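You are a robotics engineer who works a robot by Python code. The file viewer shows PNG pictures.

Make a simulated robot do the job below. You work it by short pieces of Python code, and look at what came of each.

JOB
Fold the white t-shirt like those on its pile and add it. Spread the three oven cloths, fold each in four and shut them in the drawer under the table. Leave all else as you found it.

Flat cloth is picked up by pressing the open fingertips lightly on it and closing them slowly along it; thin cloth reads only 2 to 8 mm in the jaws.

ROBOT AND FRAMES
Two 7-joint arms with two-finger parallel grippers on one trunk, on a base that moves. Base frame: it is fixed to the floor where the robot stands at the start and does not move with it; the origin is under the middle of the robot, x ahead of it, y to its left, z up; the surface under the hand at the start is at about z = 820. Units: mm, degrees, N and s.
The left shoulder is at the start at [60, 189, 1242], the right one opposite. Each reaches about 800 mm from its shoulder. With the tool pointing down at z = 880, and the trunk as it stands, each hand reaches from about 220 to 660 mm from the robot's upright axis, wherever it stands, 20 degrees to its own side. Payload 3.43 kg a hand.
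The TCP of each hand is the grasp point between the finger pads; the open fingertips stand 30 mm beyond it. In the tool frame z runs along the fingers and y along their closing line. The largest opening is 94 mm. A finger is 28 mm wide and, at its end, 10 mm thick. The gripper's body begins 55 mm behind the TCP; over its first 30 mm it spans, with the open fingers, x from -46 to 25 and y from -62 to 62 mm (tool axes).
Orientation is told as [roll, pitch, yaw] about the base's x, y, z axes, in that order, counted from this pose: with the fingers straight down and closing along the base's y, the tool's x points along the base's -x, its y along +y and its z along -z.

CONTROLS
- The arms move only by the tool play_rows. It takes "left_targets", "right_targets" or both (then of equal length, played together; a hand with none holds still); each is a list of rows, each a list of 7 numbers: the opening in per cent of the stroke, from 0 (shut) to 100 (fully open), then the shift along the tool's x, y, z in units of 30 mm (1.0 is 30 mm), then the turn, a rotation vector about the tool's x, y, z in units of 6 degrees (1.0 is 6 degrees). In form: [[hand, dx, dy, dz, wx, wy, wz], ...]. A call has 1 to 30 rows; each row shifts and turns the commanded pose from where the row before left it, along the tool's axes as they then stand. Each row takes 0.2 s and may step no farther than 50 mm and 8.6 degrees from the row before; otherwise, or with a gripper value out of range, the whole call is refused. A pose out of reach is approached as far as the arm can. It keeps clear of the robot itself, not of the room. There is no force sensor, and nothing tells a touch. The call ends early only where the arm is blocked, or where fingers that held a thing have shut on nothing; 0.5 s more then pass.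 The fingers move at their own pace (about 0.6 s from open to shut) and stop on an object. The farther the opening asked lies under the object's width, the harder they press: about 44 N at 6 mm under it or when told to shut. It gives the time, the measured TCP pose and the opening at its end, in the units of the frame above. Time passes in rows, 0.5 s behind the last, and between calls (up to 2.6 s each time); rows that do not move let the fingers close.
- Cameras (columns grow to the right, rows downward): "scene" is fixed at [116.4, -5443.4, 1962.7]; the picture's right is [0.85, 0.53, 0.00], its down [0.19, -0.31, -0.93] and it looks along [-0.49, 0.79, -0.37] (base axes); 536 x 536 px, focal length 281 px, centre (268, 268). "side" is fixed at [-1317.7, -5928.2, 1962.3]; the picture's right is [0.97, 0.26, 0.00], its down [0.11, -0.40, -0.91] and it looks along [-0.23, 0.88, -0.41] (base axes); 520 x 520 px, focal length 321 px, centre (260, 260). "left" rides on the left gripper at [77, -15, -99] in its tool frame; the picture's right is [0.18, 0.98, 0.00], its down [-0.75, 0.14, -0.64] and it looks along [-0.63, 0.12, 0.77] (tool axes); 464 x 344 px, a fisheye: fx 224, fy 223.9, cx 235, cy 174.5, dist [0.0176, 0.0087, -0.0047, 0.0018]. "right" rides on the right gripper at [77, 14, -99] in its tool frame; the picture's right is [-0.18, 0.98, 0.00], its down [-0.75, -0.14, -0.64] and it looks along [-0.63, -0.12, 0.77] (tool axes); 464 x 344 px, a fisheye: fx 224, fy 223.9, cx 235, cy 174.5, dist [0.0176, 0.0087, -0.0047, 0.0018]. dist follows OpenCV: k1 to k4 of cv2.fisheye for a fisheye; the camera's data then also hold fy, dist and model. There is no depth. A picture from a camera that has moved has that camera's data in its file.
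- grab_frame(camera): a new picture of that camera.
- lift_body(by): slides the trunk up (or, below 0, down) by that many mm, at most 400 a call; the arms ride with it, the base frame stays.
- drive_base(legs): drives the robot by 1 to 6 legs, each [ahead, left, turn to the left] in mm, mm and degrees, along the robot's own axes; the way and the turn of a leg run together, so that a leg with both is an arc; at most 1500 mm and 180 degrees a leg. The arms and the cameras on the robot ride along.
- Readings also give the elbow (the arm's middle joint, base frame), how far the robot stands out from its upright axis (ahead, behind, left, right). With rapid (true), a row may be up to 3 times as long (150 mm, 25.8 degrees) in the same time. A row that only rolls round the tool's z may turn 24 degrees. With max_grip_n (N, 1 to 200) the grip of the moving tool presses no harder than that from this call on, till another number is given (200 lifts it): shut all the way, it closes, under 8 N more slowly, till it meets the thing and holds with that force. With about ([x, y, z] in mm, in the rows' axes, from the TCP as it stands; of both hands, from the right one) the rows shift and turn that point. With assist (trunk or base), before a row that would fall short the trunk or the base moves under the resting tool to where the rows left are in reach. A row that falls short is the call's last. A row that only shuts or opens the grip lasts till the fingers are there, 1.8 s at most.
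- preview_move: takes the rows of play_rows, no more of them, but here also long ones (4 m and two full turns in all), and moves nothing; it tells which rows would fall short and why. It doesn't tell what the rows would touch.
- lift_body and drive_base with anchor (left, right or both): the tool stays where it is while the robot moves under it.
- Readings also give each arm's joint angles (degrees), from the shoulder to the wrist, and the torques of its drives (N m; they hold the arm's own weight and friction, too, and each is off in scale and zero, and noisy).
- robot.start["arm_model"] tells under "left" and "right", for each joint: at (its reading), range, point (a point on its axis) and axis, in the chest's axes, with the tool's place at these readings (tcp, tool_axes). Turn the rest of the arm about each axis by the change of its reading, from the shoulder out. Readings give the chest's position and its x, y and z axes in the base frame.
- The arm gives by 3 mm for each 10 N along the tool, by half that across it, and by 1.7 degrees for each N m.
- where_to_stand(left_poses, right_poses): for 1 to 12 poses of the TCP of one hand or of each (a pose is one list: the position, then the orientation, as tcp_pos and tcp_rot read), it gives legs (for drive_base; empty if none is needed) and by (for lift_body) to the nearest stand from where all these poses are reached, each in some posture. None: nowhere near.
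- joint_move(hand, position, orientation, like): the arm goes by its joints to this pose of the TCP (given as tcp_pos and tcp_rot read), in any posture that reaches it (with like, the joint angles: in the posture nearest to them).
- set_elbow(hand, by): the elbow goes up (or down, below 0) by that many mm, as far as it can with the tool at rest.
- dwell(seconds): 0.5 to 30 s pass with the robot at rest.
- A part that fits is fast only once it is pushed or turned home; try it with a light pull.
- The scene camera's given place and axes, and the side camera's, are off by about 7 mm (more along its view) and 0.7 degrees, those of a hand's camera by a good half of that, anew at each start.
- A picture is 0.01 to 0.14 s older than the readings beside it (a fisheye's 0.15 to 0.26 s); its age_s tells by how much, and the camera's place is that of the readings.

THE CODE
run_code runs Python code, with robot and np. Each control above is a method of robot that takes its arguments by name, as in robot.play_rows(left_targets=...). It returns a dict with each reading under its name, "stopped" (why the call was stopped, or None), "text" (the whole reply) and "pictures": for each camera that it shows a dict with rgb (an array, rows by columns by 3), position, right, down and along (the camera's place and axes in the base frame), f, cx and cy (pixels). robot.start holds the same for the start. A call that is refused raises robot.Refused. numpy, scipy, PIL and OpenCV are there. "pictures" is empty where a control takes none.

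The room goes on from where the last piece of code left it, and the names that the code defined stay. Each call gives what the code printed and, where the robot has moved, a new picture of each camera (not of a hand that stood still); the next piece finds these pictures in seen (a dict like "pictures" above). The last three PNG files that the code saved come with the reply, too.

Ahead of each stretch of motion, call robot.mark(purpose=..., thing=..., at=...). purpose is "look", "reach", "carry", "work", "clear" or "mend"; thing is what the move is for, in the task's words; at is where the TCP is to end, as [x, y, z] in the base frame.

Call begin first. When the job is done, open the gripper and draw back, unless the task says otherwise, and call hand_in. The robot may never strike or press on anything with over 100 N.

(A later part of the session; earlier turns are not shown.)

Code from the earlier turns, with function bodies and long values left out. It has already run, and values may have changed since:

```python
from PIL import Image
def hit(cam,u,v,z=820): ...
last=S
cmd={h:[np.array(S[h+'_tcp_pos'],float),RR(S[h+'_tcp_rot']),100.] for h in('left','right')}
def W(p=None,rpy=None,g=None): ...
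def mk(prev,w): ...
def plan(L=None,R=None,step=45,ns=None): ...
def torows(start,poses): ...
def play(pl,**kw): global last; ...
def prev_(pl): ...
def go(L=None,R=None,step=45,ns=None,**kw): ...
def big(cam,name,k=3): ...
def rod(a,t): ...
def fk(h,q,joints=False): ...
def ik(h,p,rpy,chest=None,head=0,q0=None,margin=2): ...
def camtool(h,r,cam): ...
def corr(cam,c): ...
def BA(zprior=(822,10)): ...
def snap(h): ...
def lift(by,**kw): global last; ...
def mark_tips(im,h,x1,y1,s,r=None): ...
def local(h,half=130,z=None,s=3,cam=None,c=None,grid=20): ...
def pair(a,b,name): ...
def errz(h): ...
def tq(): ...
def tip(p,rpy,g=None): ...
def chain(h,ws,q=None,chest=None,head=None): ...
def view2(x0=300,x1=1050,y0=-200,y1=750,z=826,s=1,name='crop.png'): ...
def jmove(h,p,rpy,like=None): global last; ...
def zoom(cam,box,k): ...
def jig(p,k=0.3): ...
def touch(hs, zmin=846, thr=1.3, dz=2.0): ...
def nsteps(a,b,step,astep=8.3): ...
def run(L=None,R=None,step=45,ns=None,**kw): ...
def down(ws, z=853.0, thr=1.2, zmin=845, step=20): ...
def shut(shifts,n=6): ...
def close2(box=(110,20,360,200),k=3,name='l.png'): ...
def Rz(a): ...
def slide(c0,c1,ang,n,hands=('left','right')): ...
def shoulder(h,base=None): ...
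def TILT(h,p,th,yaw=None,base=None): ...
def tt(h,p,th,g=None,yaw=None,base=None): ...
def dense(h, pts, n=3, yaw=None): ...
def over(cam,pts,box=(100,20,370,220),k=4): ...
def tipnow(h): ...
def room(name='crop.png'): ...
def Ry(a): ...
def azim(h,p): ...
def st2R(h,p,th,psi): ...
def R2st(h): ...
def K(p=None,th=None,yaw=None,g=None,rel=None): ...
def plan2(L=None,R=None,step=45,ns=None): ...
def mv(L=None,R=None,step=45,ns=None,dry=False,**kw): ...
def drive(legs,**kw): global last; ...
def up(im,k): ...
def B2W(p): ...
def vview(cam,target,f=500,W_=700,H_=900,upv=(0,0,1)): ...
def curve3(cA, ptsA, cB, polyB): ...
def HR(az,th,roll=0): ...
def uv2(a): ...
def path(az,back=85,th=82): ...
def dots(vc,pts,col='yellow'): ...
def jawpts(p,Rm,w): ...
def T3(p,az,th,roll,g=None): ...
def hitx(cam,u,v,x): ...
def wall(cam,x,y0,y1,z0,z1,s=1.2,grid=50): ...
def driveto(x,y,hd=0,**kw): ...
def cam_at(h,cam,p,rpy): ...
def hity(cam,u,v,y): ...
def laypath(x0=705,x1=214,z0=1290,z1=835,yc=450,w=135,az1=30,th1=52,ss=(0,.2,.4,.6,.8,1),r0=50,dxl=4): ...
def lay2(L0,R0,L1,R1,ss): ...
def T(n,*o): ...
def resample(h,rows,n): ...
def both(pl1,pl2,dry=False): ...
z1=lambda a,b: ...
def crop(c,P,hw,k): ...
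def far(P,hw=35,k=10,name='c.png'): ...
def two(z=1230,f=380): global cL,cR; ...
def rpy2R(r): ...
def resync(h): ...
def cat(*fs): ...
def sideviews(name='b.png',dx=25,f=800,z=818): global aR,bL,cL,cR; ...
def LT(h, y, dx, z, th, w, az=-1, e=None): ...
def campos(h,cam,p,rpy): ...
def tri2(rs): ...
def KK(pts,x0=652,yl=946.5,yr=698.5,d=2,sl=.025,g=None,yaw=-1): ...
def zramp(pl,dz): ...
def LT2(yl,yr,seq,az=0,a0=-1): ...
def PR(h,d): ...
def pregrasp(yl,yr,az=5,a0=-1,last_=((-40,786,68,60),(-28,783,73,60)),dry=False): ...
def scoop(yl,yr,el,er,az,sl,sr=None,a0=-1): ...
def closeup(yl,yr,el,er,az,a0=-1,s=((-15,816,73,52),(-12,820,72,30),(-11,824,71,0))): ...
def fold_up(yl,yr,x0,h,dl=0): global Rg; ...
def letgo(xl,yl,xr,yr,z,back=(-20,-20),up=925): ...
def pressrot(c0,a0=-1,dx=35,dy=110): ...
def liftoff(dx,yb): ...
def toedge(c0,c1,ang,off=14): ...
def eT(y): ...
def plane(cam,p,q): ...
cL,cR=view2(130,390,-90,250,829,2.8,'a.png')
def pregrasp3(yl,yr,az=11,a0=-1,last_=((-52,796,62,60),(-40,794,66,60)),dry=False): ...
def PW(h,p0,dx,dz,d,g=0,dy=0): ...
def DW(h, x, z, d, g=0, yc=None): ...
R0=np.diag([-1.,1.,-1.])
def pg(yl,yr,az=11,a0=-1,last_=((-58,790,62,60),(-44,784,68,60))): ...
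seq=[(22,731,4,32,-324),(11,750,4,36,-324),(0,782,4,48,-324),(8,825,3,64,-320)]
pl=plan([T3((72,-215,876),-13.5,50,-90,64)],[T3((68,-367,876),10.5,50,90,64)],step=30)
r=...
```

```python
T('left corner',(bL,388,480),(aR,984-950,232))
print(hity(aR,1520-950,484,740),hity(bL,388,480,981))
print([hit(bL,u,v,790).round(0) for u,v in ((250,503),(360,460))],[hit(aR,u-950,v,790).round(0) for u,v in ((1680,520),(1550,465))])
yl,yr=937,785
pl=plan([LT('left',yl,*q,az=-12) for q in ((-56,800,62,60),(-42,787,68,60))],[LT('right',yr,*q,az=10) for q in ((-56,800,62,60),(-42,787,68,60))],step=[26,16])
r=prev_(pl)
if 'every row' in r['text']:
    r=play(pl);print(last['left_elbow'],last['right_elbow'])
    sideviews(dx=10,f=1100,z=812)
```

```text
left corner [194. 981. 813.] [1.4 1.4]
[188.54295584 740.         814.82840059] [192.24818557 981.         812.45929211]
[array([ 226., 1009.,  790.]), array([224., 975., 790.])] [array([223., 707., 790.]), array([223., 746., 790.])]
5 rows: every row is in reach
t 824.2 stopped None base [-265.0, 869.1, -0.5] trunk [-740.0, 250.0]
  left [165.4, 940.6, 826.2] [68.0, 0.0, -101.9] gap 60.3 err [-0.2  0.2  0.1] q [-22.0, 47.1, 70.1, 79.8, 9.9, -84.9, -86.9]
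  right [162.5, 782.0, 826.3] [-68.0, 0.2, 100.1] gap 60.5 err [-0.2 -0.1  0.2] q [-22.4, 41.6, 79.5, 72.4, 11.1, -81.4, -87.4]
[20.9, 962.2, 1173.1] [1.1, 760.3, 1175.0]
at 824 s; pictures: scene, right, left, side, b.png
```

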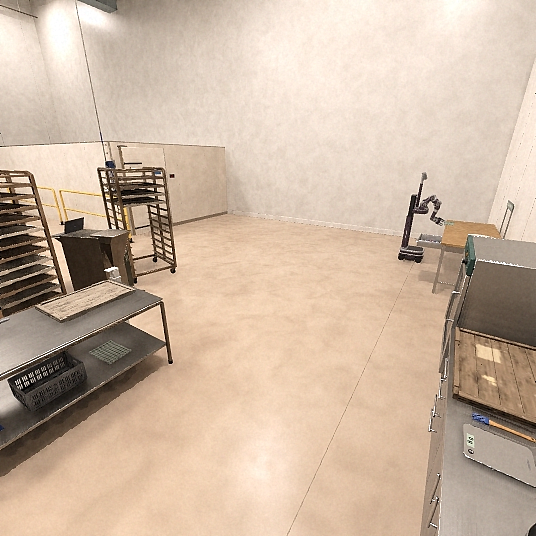

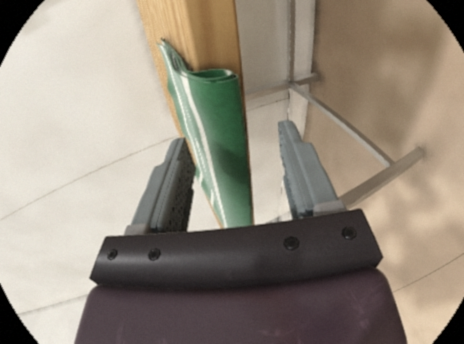

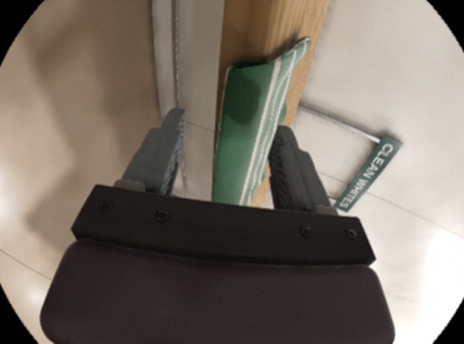

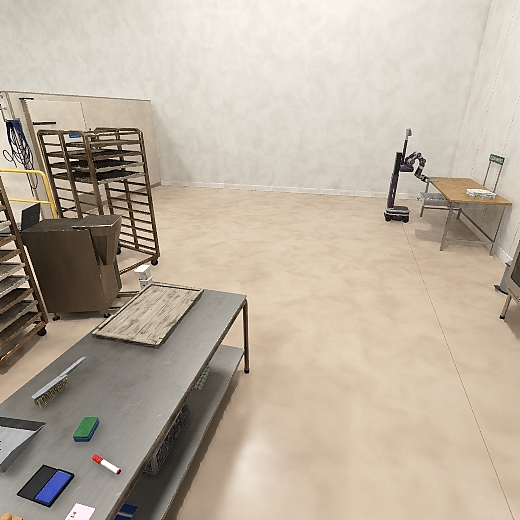

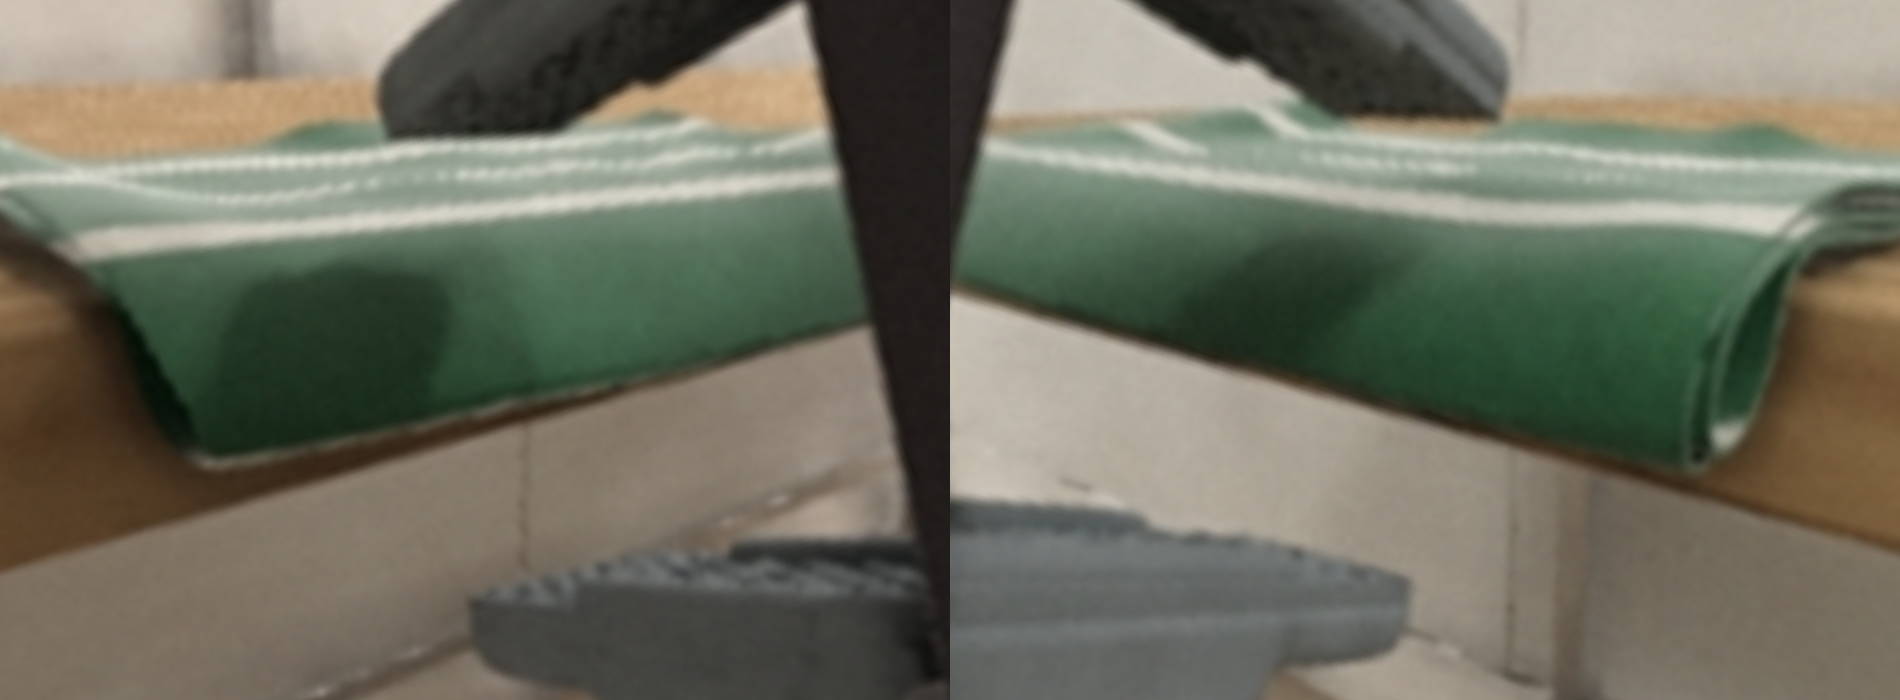

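```python
print(hity(bL,205,467,981),hity(aR,1695-950,472,740),hitx(bL,600,395,198),hitx(aR,1350-950,392,196))
scoop(yl,yr,223,220,11,[(-18,787),(-5,789),(-5,799),(-8,811)])
```

```text
[196.57984728 981.         807.47394755] [191.61047302 740.         806.64402769] [198.         913.06750356 801.88048983] [196.         798.13819405 804.58706183]
5 rows: every row is in reach
t 825.6 stopped None base [-265.0, 869.1, -0.5] trunk [-740.0, 250.0]
  left [195.4, 941.8, 848.9] [73.1, 0.1, -101.9] gap 60.3 err [-0.1  0.7  0.4] q [-19.0, 45.9, 68.8, 78.3, 7.4, -86.1, -88.4]
  right [192.5, 781.2, 848.6] [-72.9, 0.0, 100.0] gap 60.5 err [ 0.1 -0.3  0.1] q [-19.5, 40.6, 78.0, 70.9, 8.5, -82.3, -88.5]
at 826 s; pictures: scene, right, left, side, b.png
```

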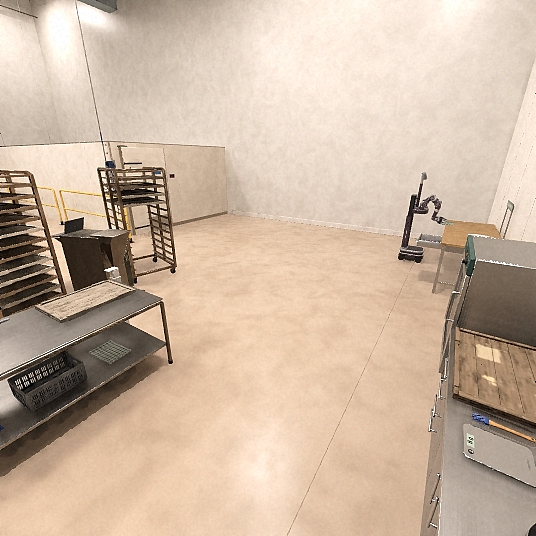

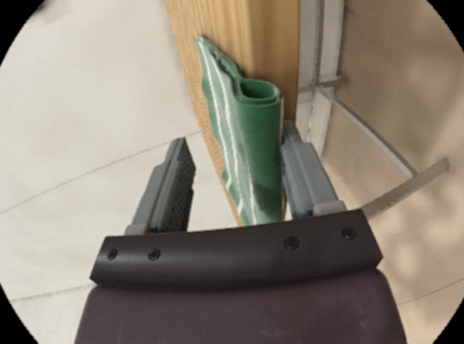

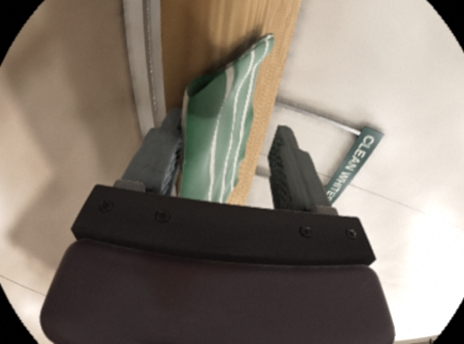

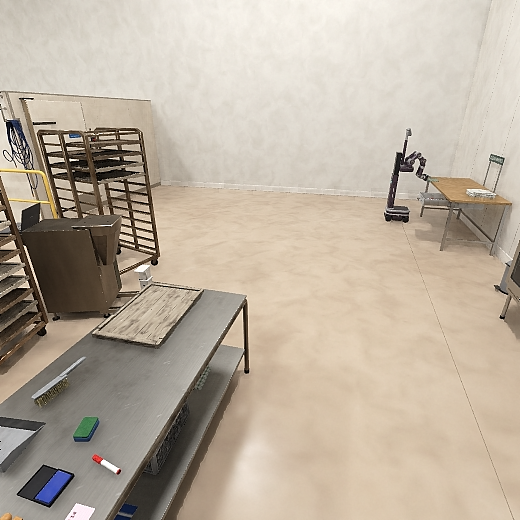

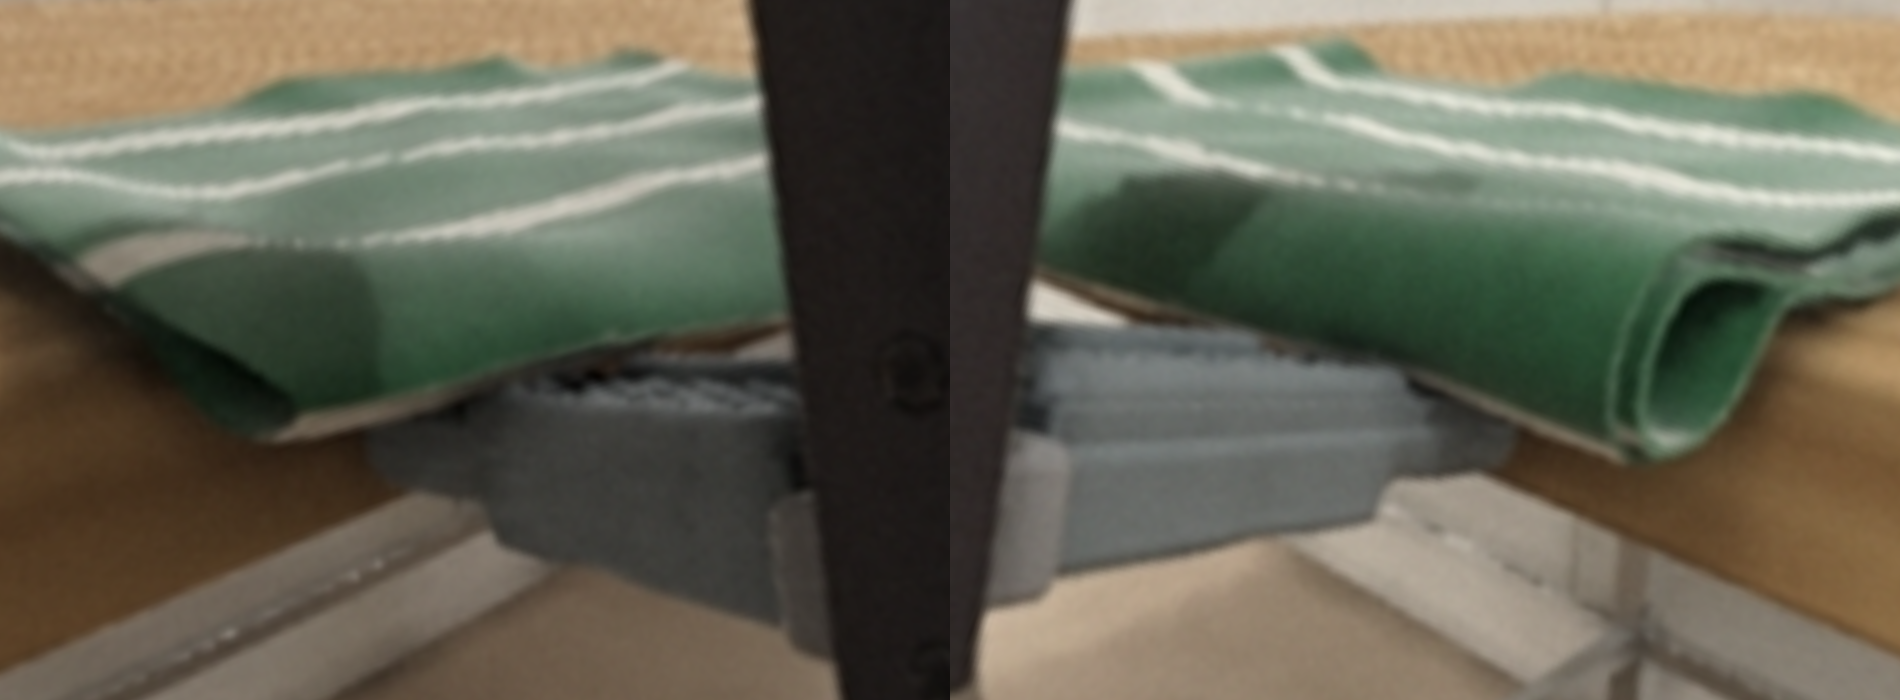

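```python
closeup(yl,yr,223,220,11,s=((-14,817,73,52),(-14,823,72,30),(-12,829,71,0)))
Rg={k:cmd[k][1].copy() for k in cmd}
print(last['left_finger_gap'],last['right_finger_gap'])
```

```text
6 rows: every row is in reach
t 827.1 stopped None base [-265.0, 869.1, -0.5] trunk [-740.0, 250.0]
  left [183.0, 943.3, 838.6] [71.3, -0.1, -101.9] gap 6.7 err [-0.3  0.4 -0.2] q [-19.7, 46.7, 69.6, 78.6, 7.9, -86.1, -87.8]
  right [179.9, 779.9, 839.2] [-70.9, 0.2, 100.0] gap 6.0 err [-0.2 -0.2  0.4] q [-20.3, 41.0, 78.7, 71.6, 9.3, -82.2, -88.3]
[211. 937. 829.] [208. 785. 829.]
6.7 6.0
at 827 s; pictures: scene, right, left, side, b.png
```

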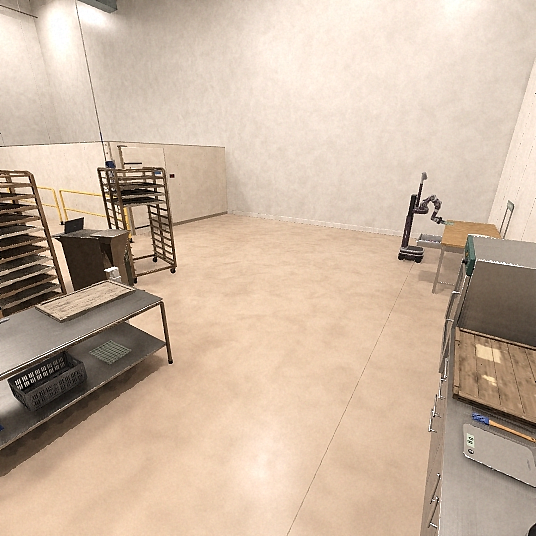

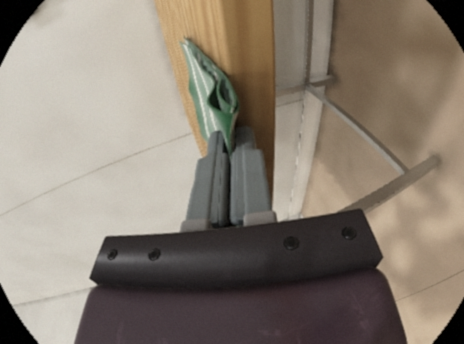

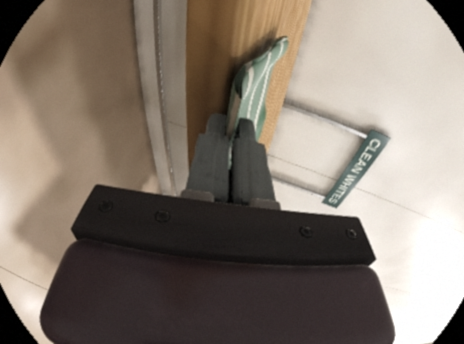

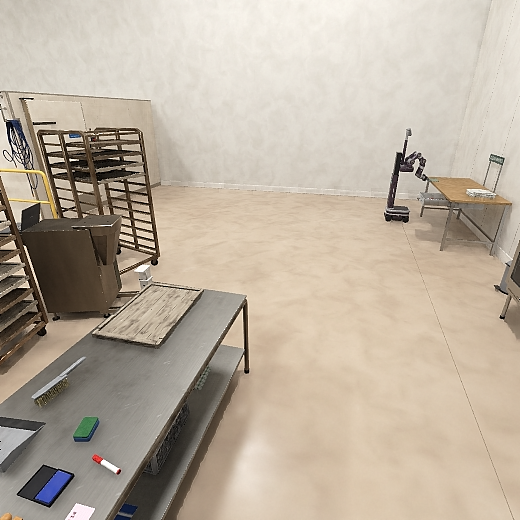

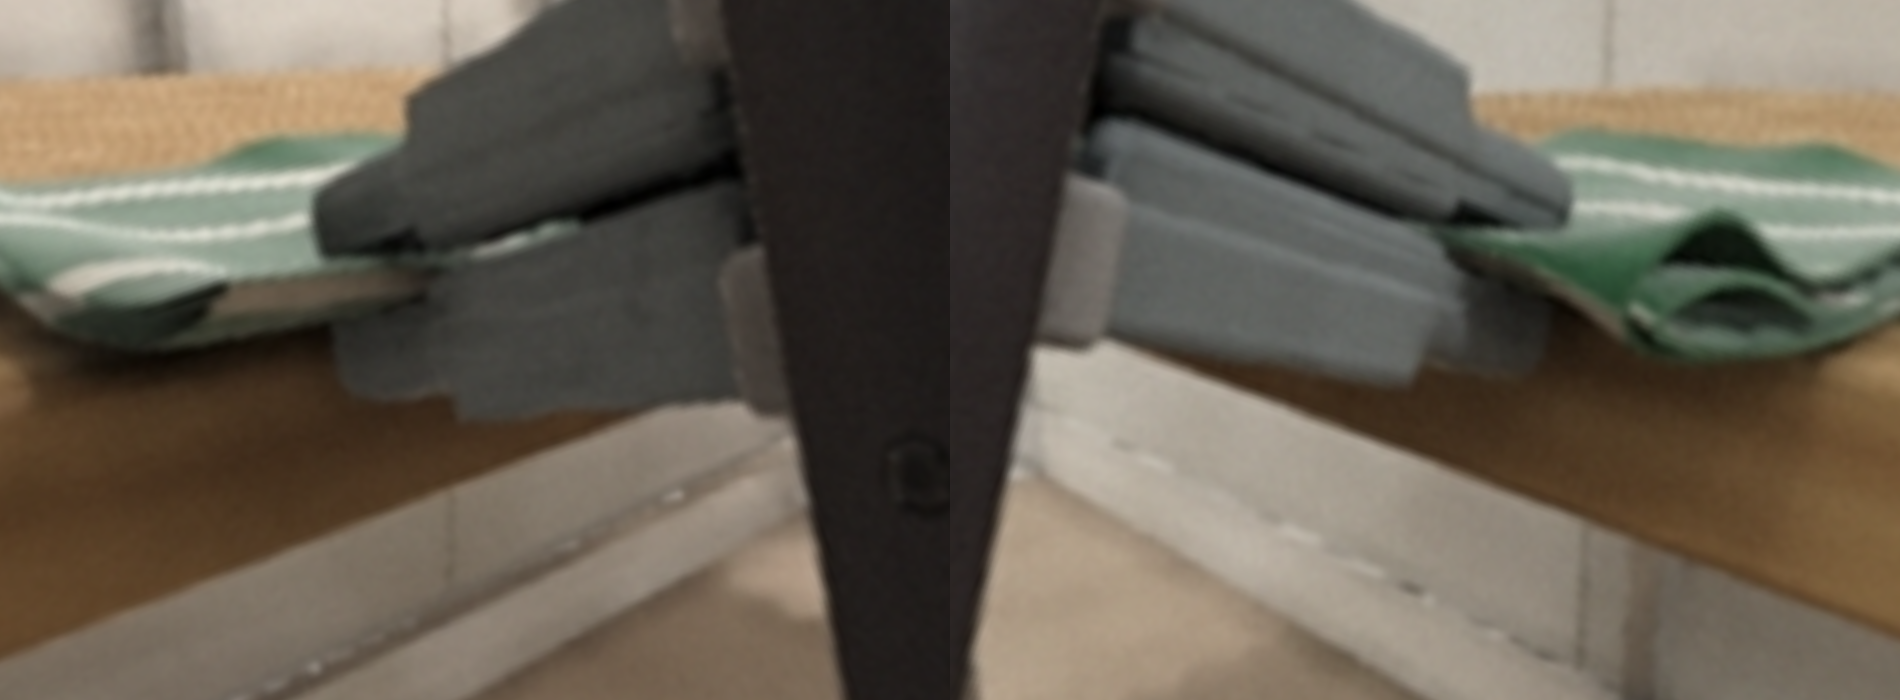

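```python
robot.mark(purpose="carry",thing="green oven cloth",at=[10,-322,760])
tl,tr=tipnow('left'),tipnow('right')
seq=[(8,30,5),(22,85,18),(25,135,30),(20,170,37)]
pl=plan([PW('left',tl,*s) for s in seq],[PW('right',tr,*s) for s in seq],step=26)
r=prev_(pl)
if 'every row' in r['text']:
    r=play(pl)
    print(last['left_elbow'],last['right_elbow'],tipnow('left'),tipnow('right'))
    if not r['stopped'] and min(last['left_finger_gap'],last['right_finger_gap'])>3:
        r=driveto(-354,-318,-1)
        print(tipnow('left'),tipnow('right'))
    sideviews(dx=0,f=450,z=880)
```

```text
10 rows: every row is in reach
t 829.9 stopped None base [-265.0, 869.1, -0.5] trunk [-740.0, 250.0]
  left [214.4, 942.6, 1024.2] [34.6, -6.6, -99.8] gap 6.5 err [-0.3  0.3  0.6] q [-13.0, 9.6, 32.8, 110.7, -21.6, -8.8, -61.8]
  right [211.7, 779.2, 1023.7] [-34.8, -6.4, 98.0] gap 5.8 err [ 0.2 -0.3  0.1] q [-13.1, 5.1, 40.3, 106.3, -21.2, -7.3, -61.5]
[-47.0, 1016.9, 1418.1] [-58.0, 710.1, 1413.0] [230.9969539  936.65095187 999.        ] [227.9969539  784.65095187 999.        ]
t 836.2 stopped None base [-351.1, -313.8, -0.7] trunk [-740.0, 250.0]
  left [128.9, -239.2, 1023.5] [34.6, -6.6, -100.1] gap 6.5 err [0. 0. 0.] q [-13.0, 9.7, 32.8, 110.6, -21.6, -8.9, -61.8]
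  right [125.2, -402.5, 1023.3] [-34.5, -6.7, 97.6] gap 5.8 err [0. 0. 0.] q [-12.9, 6.2, 38.4, 107.3, -23.3, -7.6, -59.4]
[ 145.17358133 -244.98171128  998.96956247] [ 141.66142077 -397.39347152  998.74506174]
at 837 s; pictures: scene, right, left, side, b.png
```

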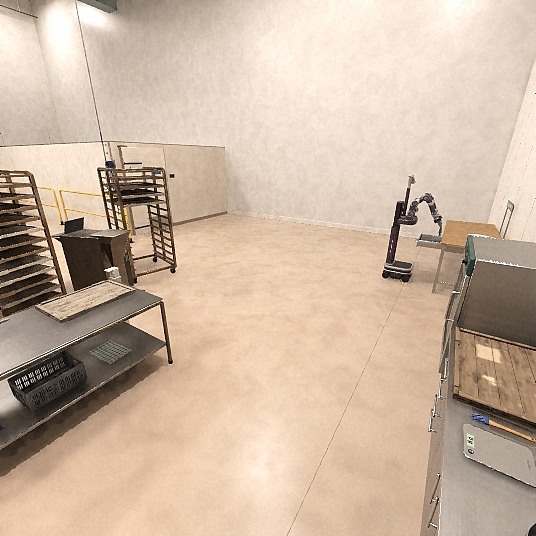

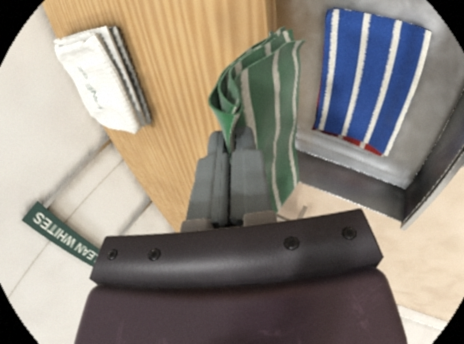

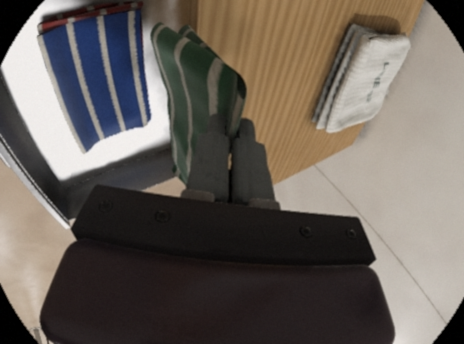

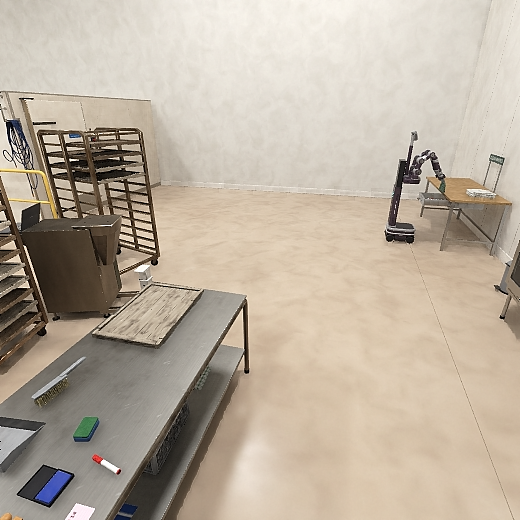

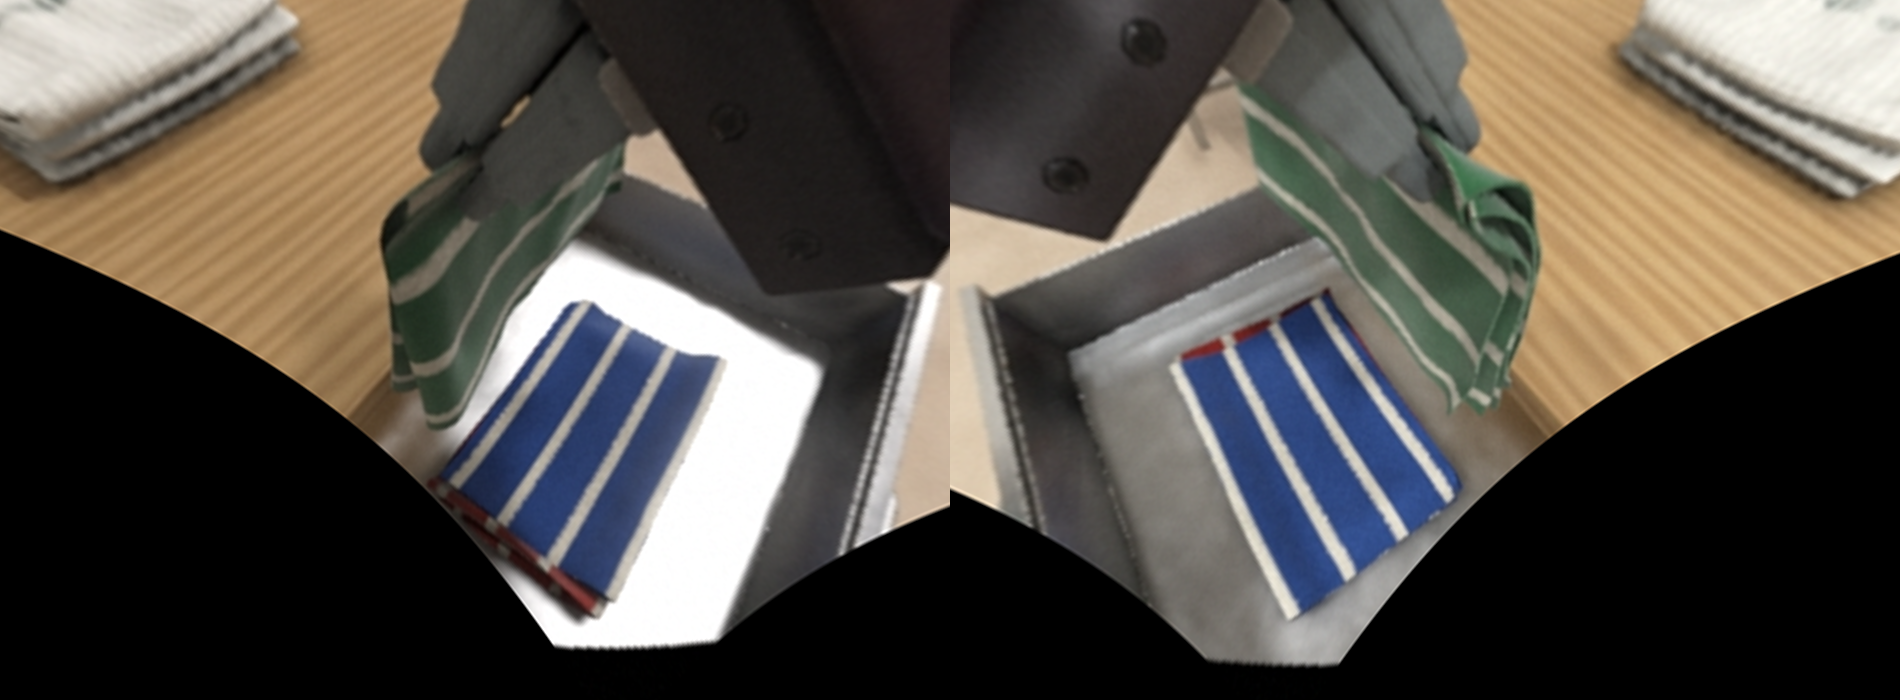

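```python
T('green low left',(bL,437,428),(aR,1256-950,182))
print(hity(aR,1450-950,412,-440),hity(aR,1480-950,414,-440))
Rg={k:cmd[k][1].copy() for k in cmd}
tl,tr=tipnow('left'),tipnow('right');mid=(tl+tr)/2
seq=[(154,920,-2,0,-322),(167,870,-4,0,-322),(158,854,-4,0,-322),(139,836,-3,0,-322),(114,814,-2,0,-322)]
pl=plan([DW('left',*s) for s in seq],[DW('right',*s) for s in seq],step=[35,25,16,14,17])
r=prev_(pl)
if 'every row' in r['text']:
    r=play(pl)
    print(last['left_elbow'],last['right_elbow'],tipnow('left'),tipnow('right'))
    sideviews(dx=20,f=700,z=745)
```

```text
green low left [ 135. -201.  867.] [4.9 4.9]
[ 124.67831652 -440.          900.82585296] [ 145.90049099 -440.          869.63590109]
12 rows: every row is in reach
t 841.8 stopped None base [-351.1, -313.7, -0.7] trunk [-740.0, 250.0]
  left [98.1, -239.8, 838.3] [36.8, -6.3, -100.4] gap 6.5 err [-0.5 -0.3  0.4] q [-14.7, 32.7, 55.0, 93.1, -3.0, -38.2, -79.7]
  right [94.3, -403.4, 838.4] [-36.3, -6.3, 97.9] gap 5.8 err [-0.6 -0.6  0.4] q [-14.5, 27.7, 62.9, 87.5, -2.8, -35.0, -79.4]
[-51.1, -192.1, 1273.1] [-67.9, -447.9, 1272.9] [ 115.75608028 -245.29402236  814.        ] [ 112.24391972 -397.7057826   814.        ]
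at 843 s; pictures: scene, right, left, side, b.png
```

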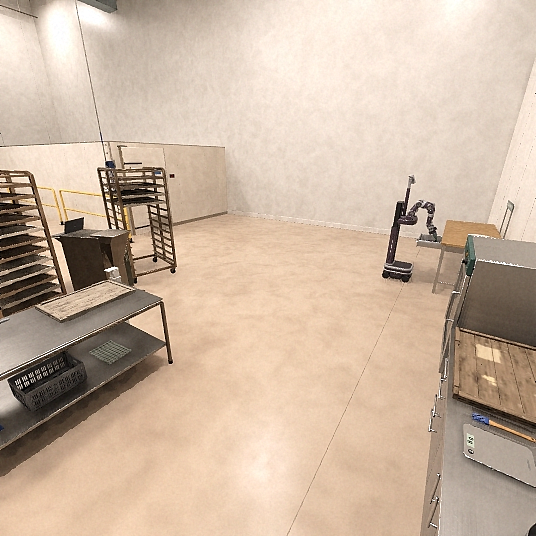

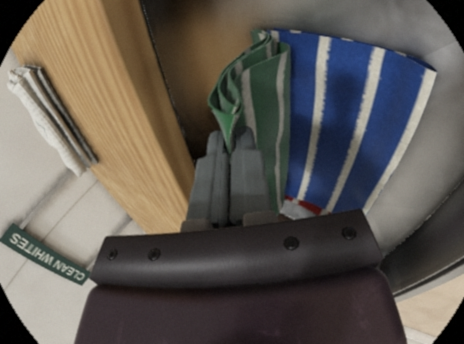

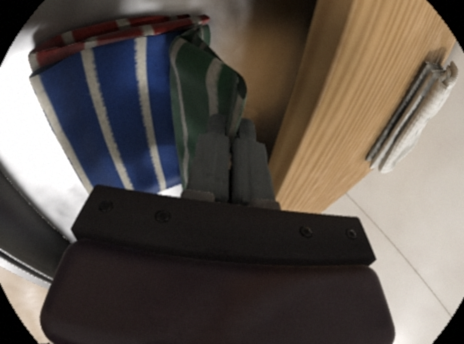

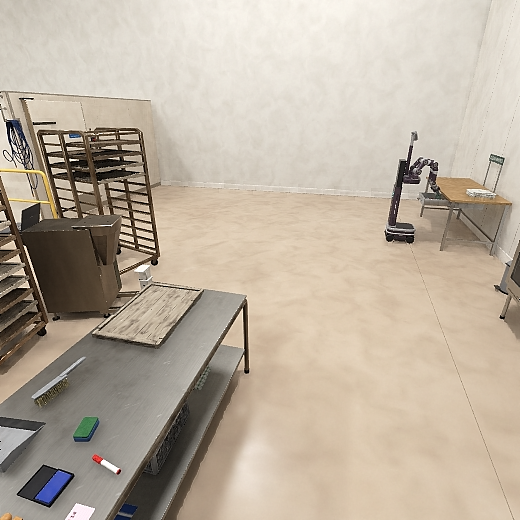

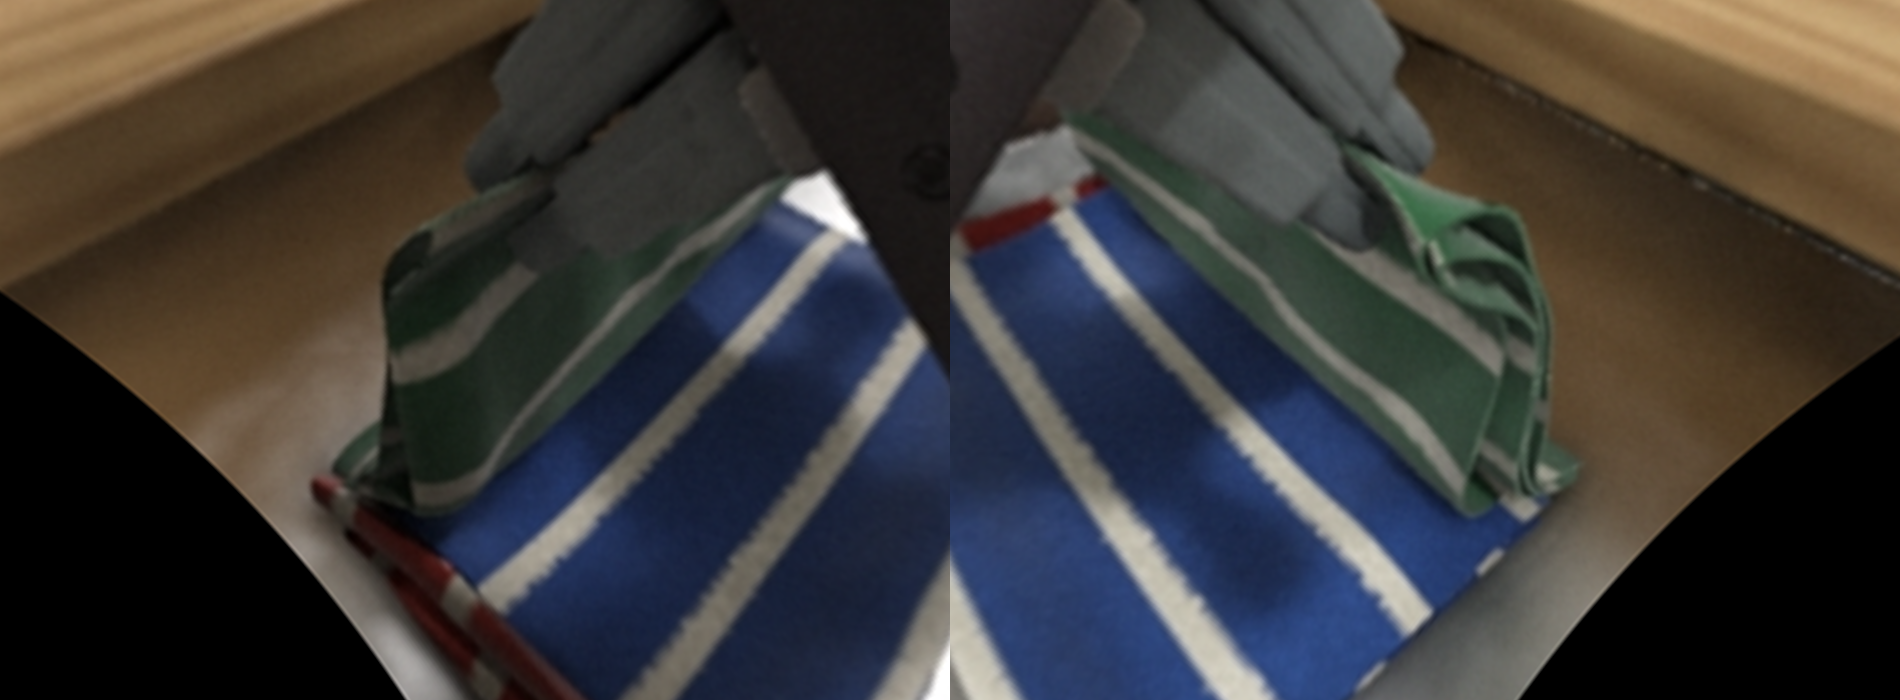

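```python
pL=hit(bL,400,480,722);pR=hit(aR,1510-950,480,718);print(pL,pR,hit(aR,1578-950,468,718),hit(bL,333,470,728))
vL=vview(cL,pL,f=2200,W_=900,H_=800);vR=vview(cR,pR,f=2200,W_=900,H_=800)
im=Image.new('RGB',(1800,800));im.paste(Image.fromarray(vL['rgb']).point(lambda v:255*(v/255)**0.55),(0,0));im.paste(Image.fromarray(vR['rgb']).point(lambda v:255*(v/255)**0.7),(900,0));im.save('a.png')
```

```text
[ 131.52767591 -207.73733325  722.        ] [ 131.64873468 -435.0864584   718.        ] [ 149.62879327 -446.32509549  718.        ] [ 145.33649175 -195.01509971  728.        ]
at 843 s; pictures: a.png
```

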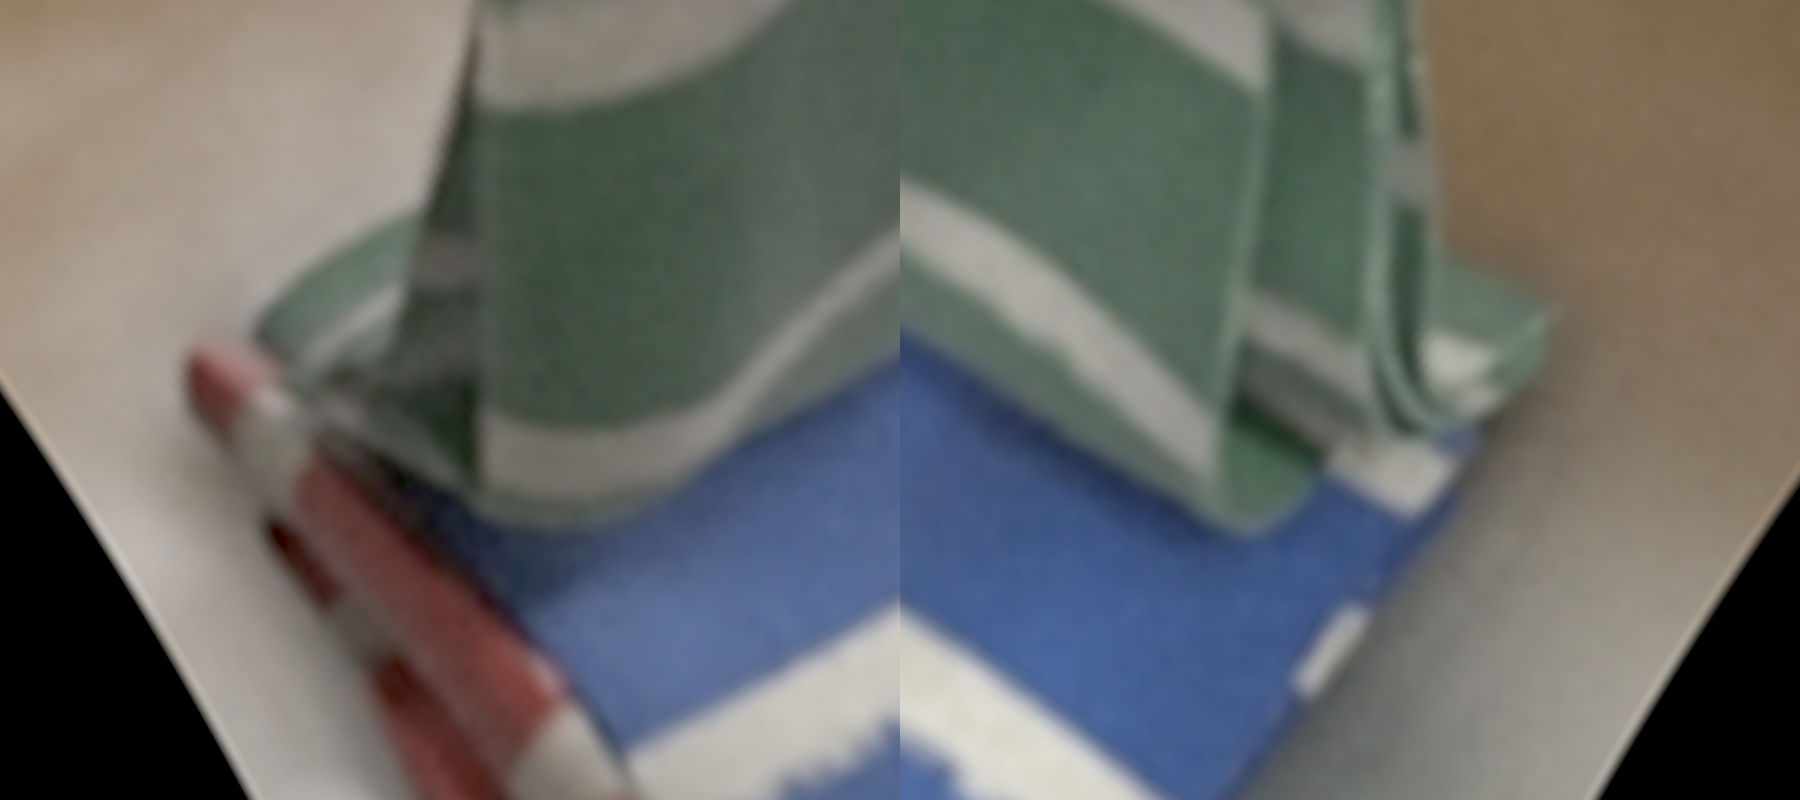

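```python
seq=[(86,789,0,0,-322),(58,763,1,0,-322),(36,743,2,0,-322),(23,734,2,0,-322)]
pl=plan([DW('left',*s) for s in seq],[DW('right',*s) for s in seq],step=16)
r=prev_(pl)
if 'every row' in r['text']:
    r=play(pl)
    print(last['left_elbow'],last['right_elbow'],tipnow('left'),tipnow('right'))
    sideviews(dx=50,f=560,z=720)
```

```text
9 rows: every row is in reach
t 845.1 stopped None base [-351.1, -313.7, -0.7] trunk [-740.0, 250.0]
  left [8.7, -238.1, 759.3] [32.7, -6.7, -99.8] gap 6.5 err [-0.6 -0.1  0.2] q [-20.5, 44.1, 64.0, 89.2, 0.9, -50.6, -77.3]
  right [4.8, -402.0, 759.2] [-32.6, -7.0, 97.4] gap 5.7 err [-0.8 -0.7  0.1] q [-20.0, 39.2, 71.9, 83.5, 0.7, -47.8, -76.9]
[-54.0, -217.1, 1200.0] [-69.9, -426.1, 1201.9] [  24.75608028 -243.74702236  734.        ] [  21.24391972 -396.1587826   734.        ]
at 846 s; pictures: scene, right, left, side, b.png
```

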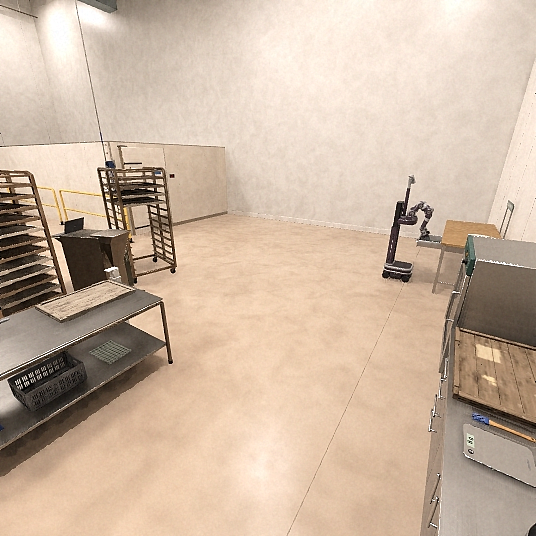

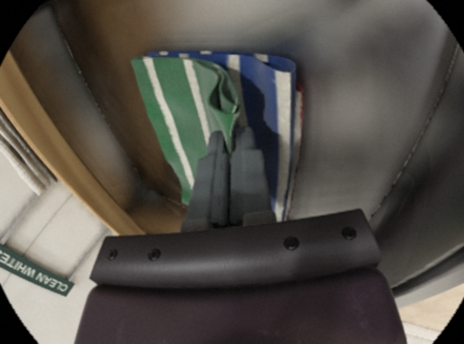

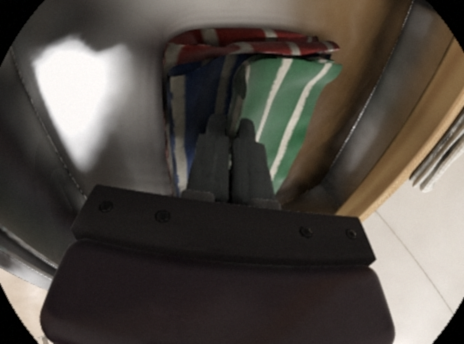

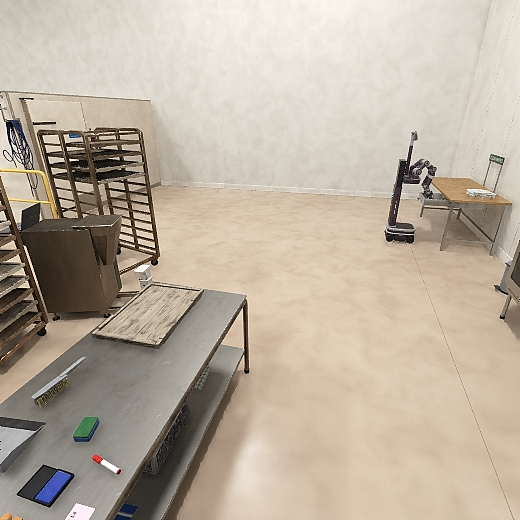

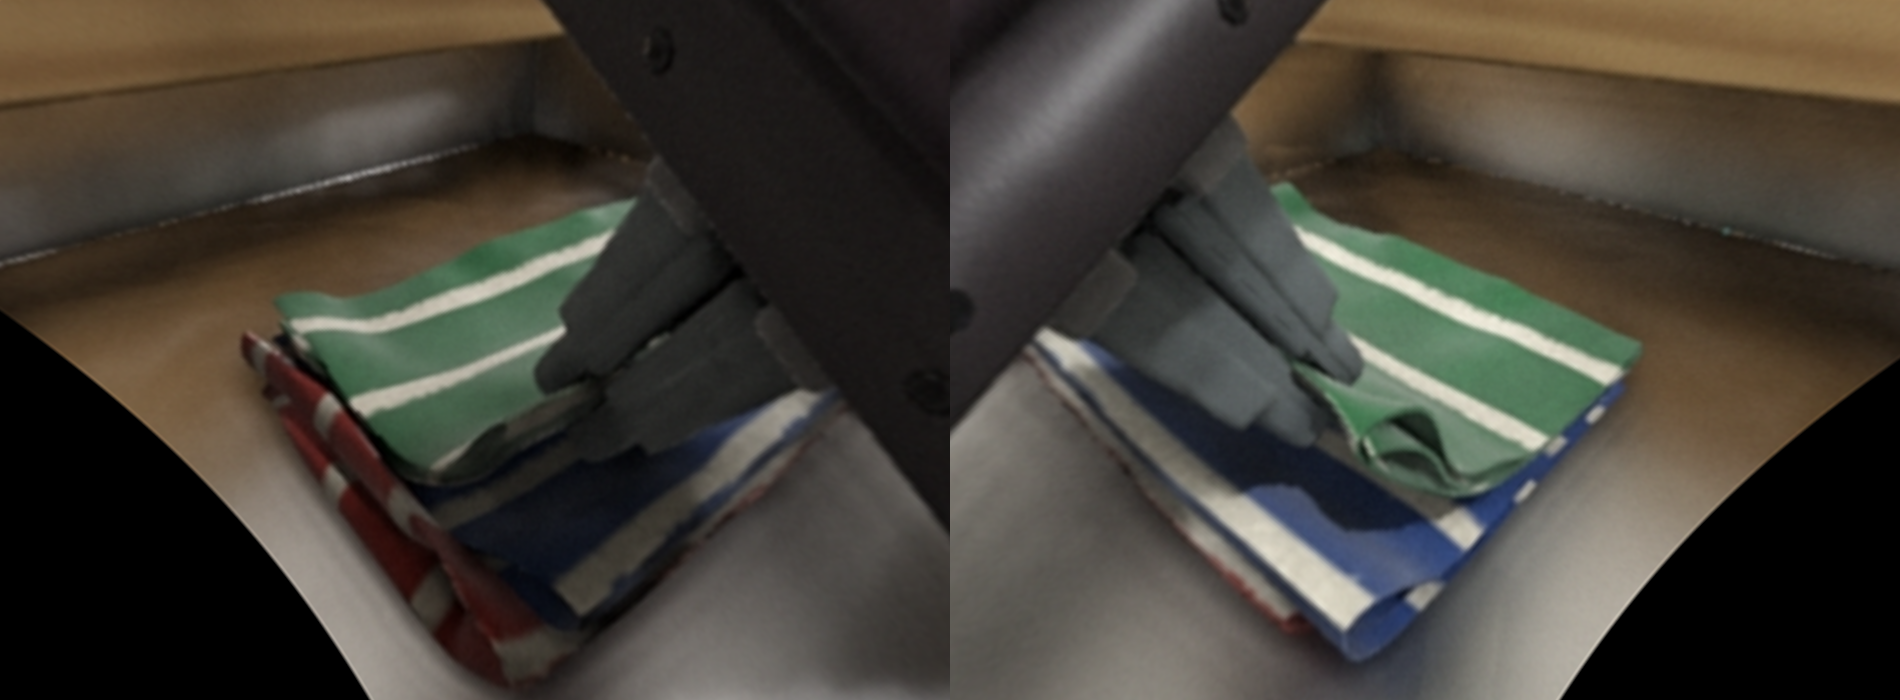

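```python
robot.mark(purpose="clear",thing="green oven cloth",at=[-25,-322,860])
seq=[(20,739,2,32,-322),(7,758,2,36,-322),(-6,790,2,40,-322),(-10,835,2,40,-322)]
pl=plan([DW('left',*s) for s in seq],[DW('right',*s) for s in seq],ns=[2,2,2,2])
r=prev_(pl)
if 'every row' in r['text']:
    r=play(pl)
    print(last['left_elbow'],last['right_elbow'],tipnow('left'),tipnow('right'))
    sideviews(dx=85,f=600,z=720)
    view2(-200,260,-560,-80,722,1.9,'a.png')
```

```text
8 rows: every row is in reach
t 847.8 stopped None base [-351.1, -313.7, -0.7] trunk [-740.0, 250.0]
  left [-23.7, -237.7, 860.2] [32.4, -6.8, -99.8] gap 37.5 err [-0.  -0.3  0.1] q [-24.1, 20.3, 62.7, 113.4, 3.4, -49.5, -75.8]
  right [-27.8, -401.3, 860.6] [-32.3, -7.0, 97.4] gap 37.7 err [-0.4 -0.6  0.5] q [-23.7, 14.2, 69.8, 109.4, 3.4, -46.4, -75.6]
[-90.8, -217.1, 1302.0] [-109.0, -425.0, 1304.0] [  -8.24391972 -243.18602236  835.        ] [ -11.75608028 -395.5977826   835.        ]
at 848 s; pictures: scene, right, left, side, b.png, a.png
```

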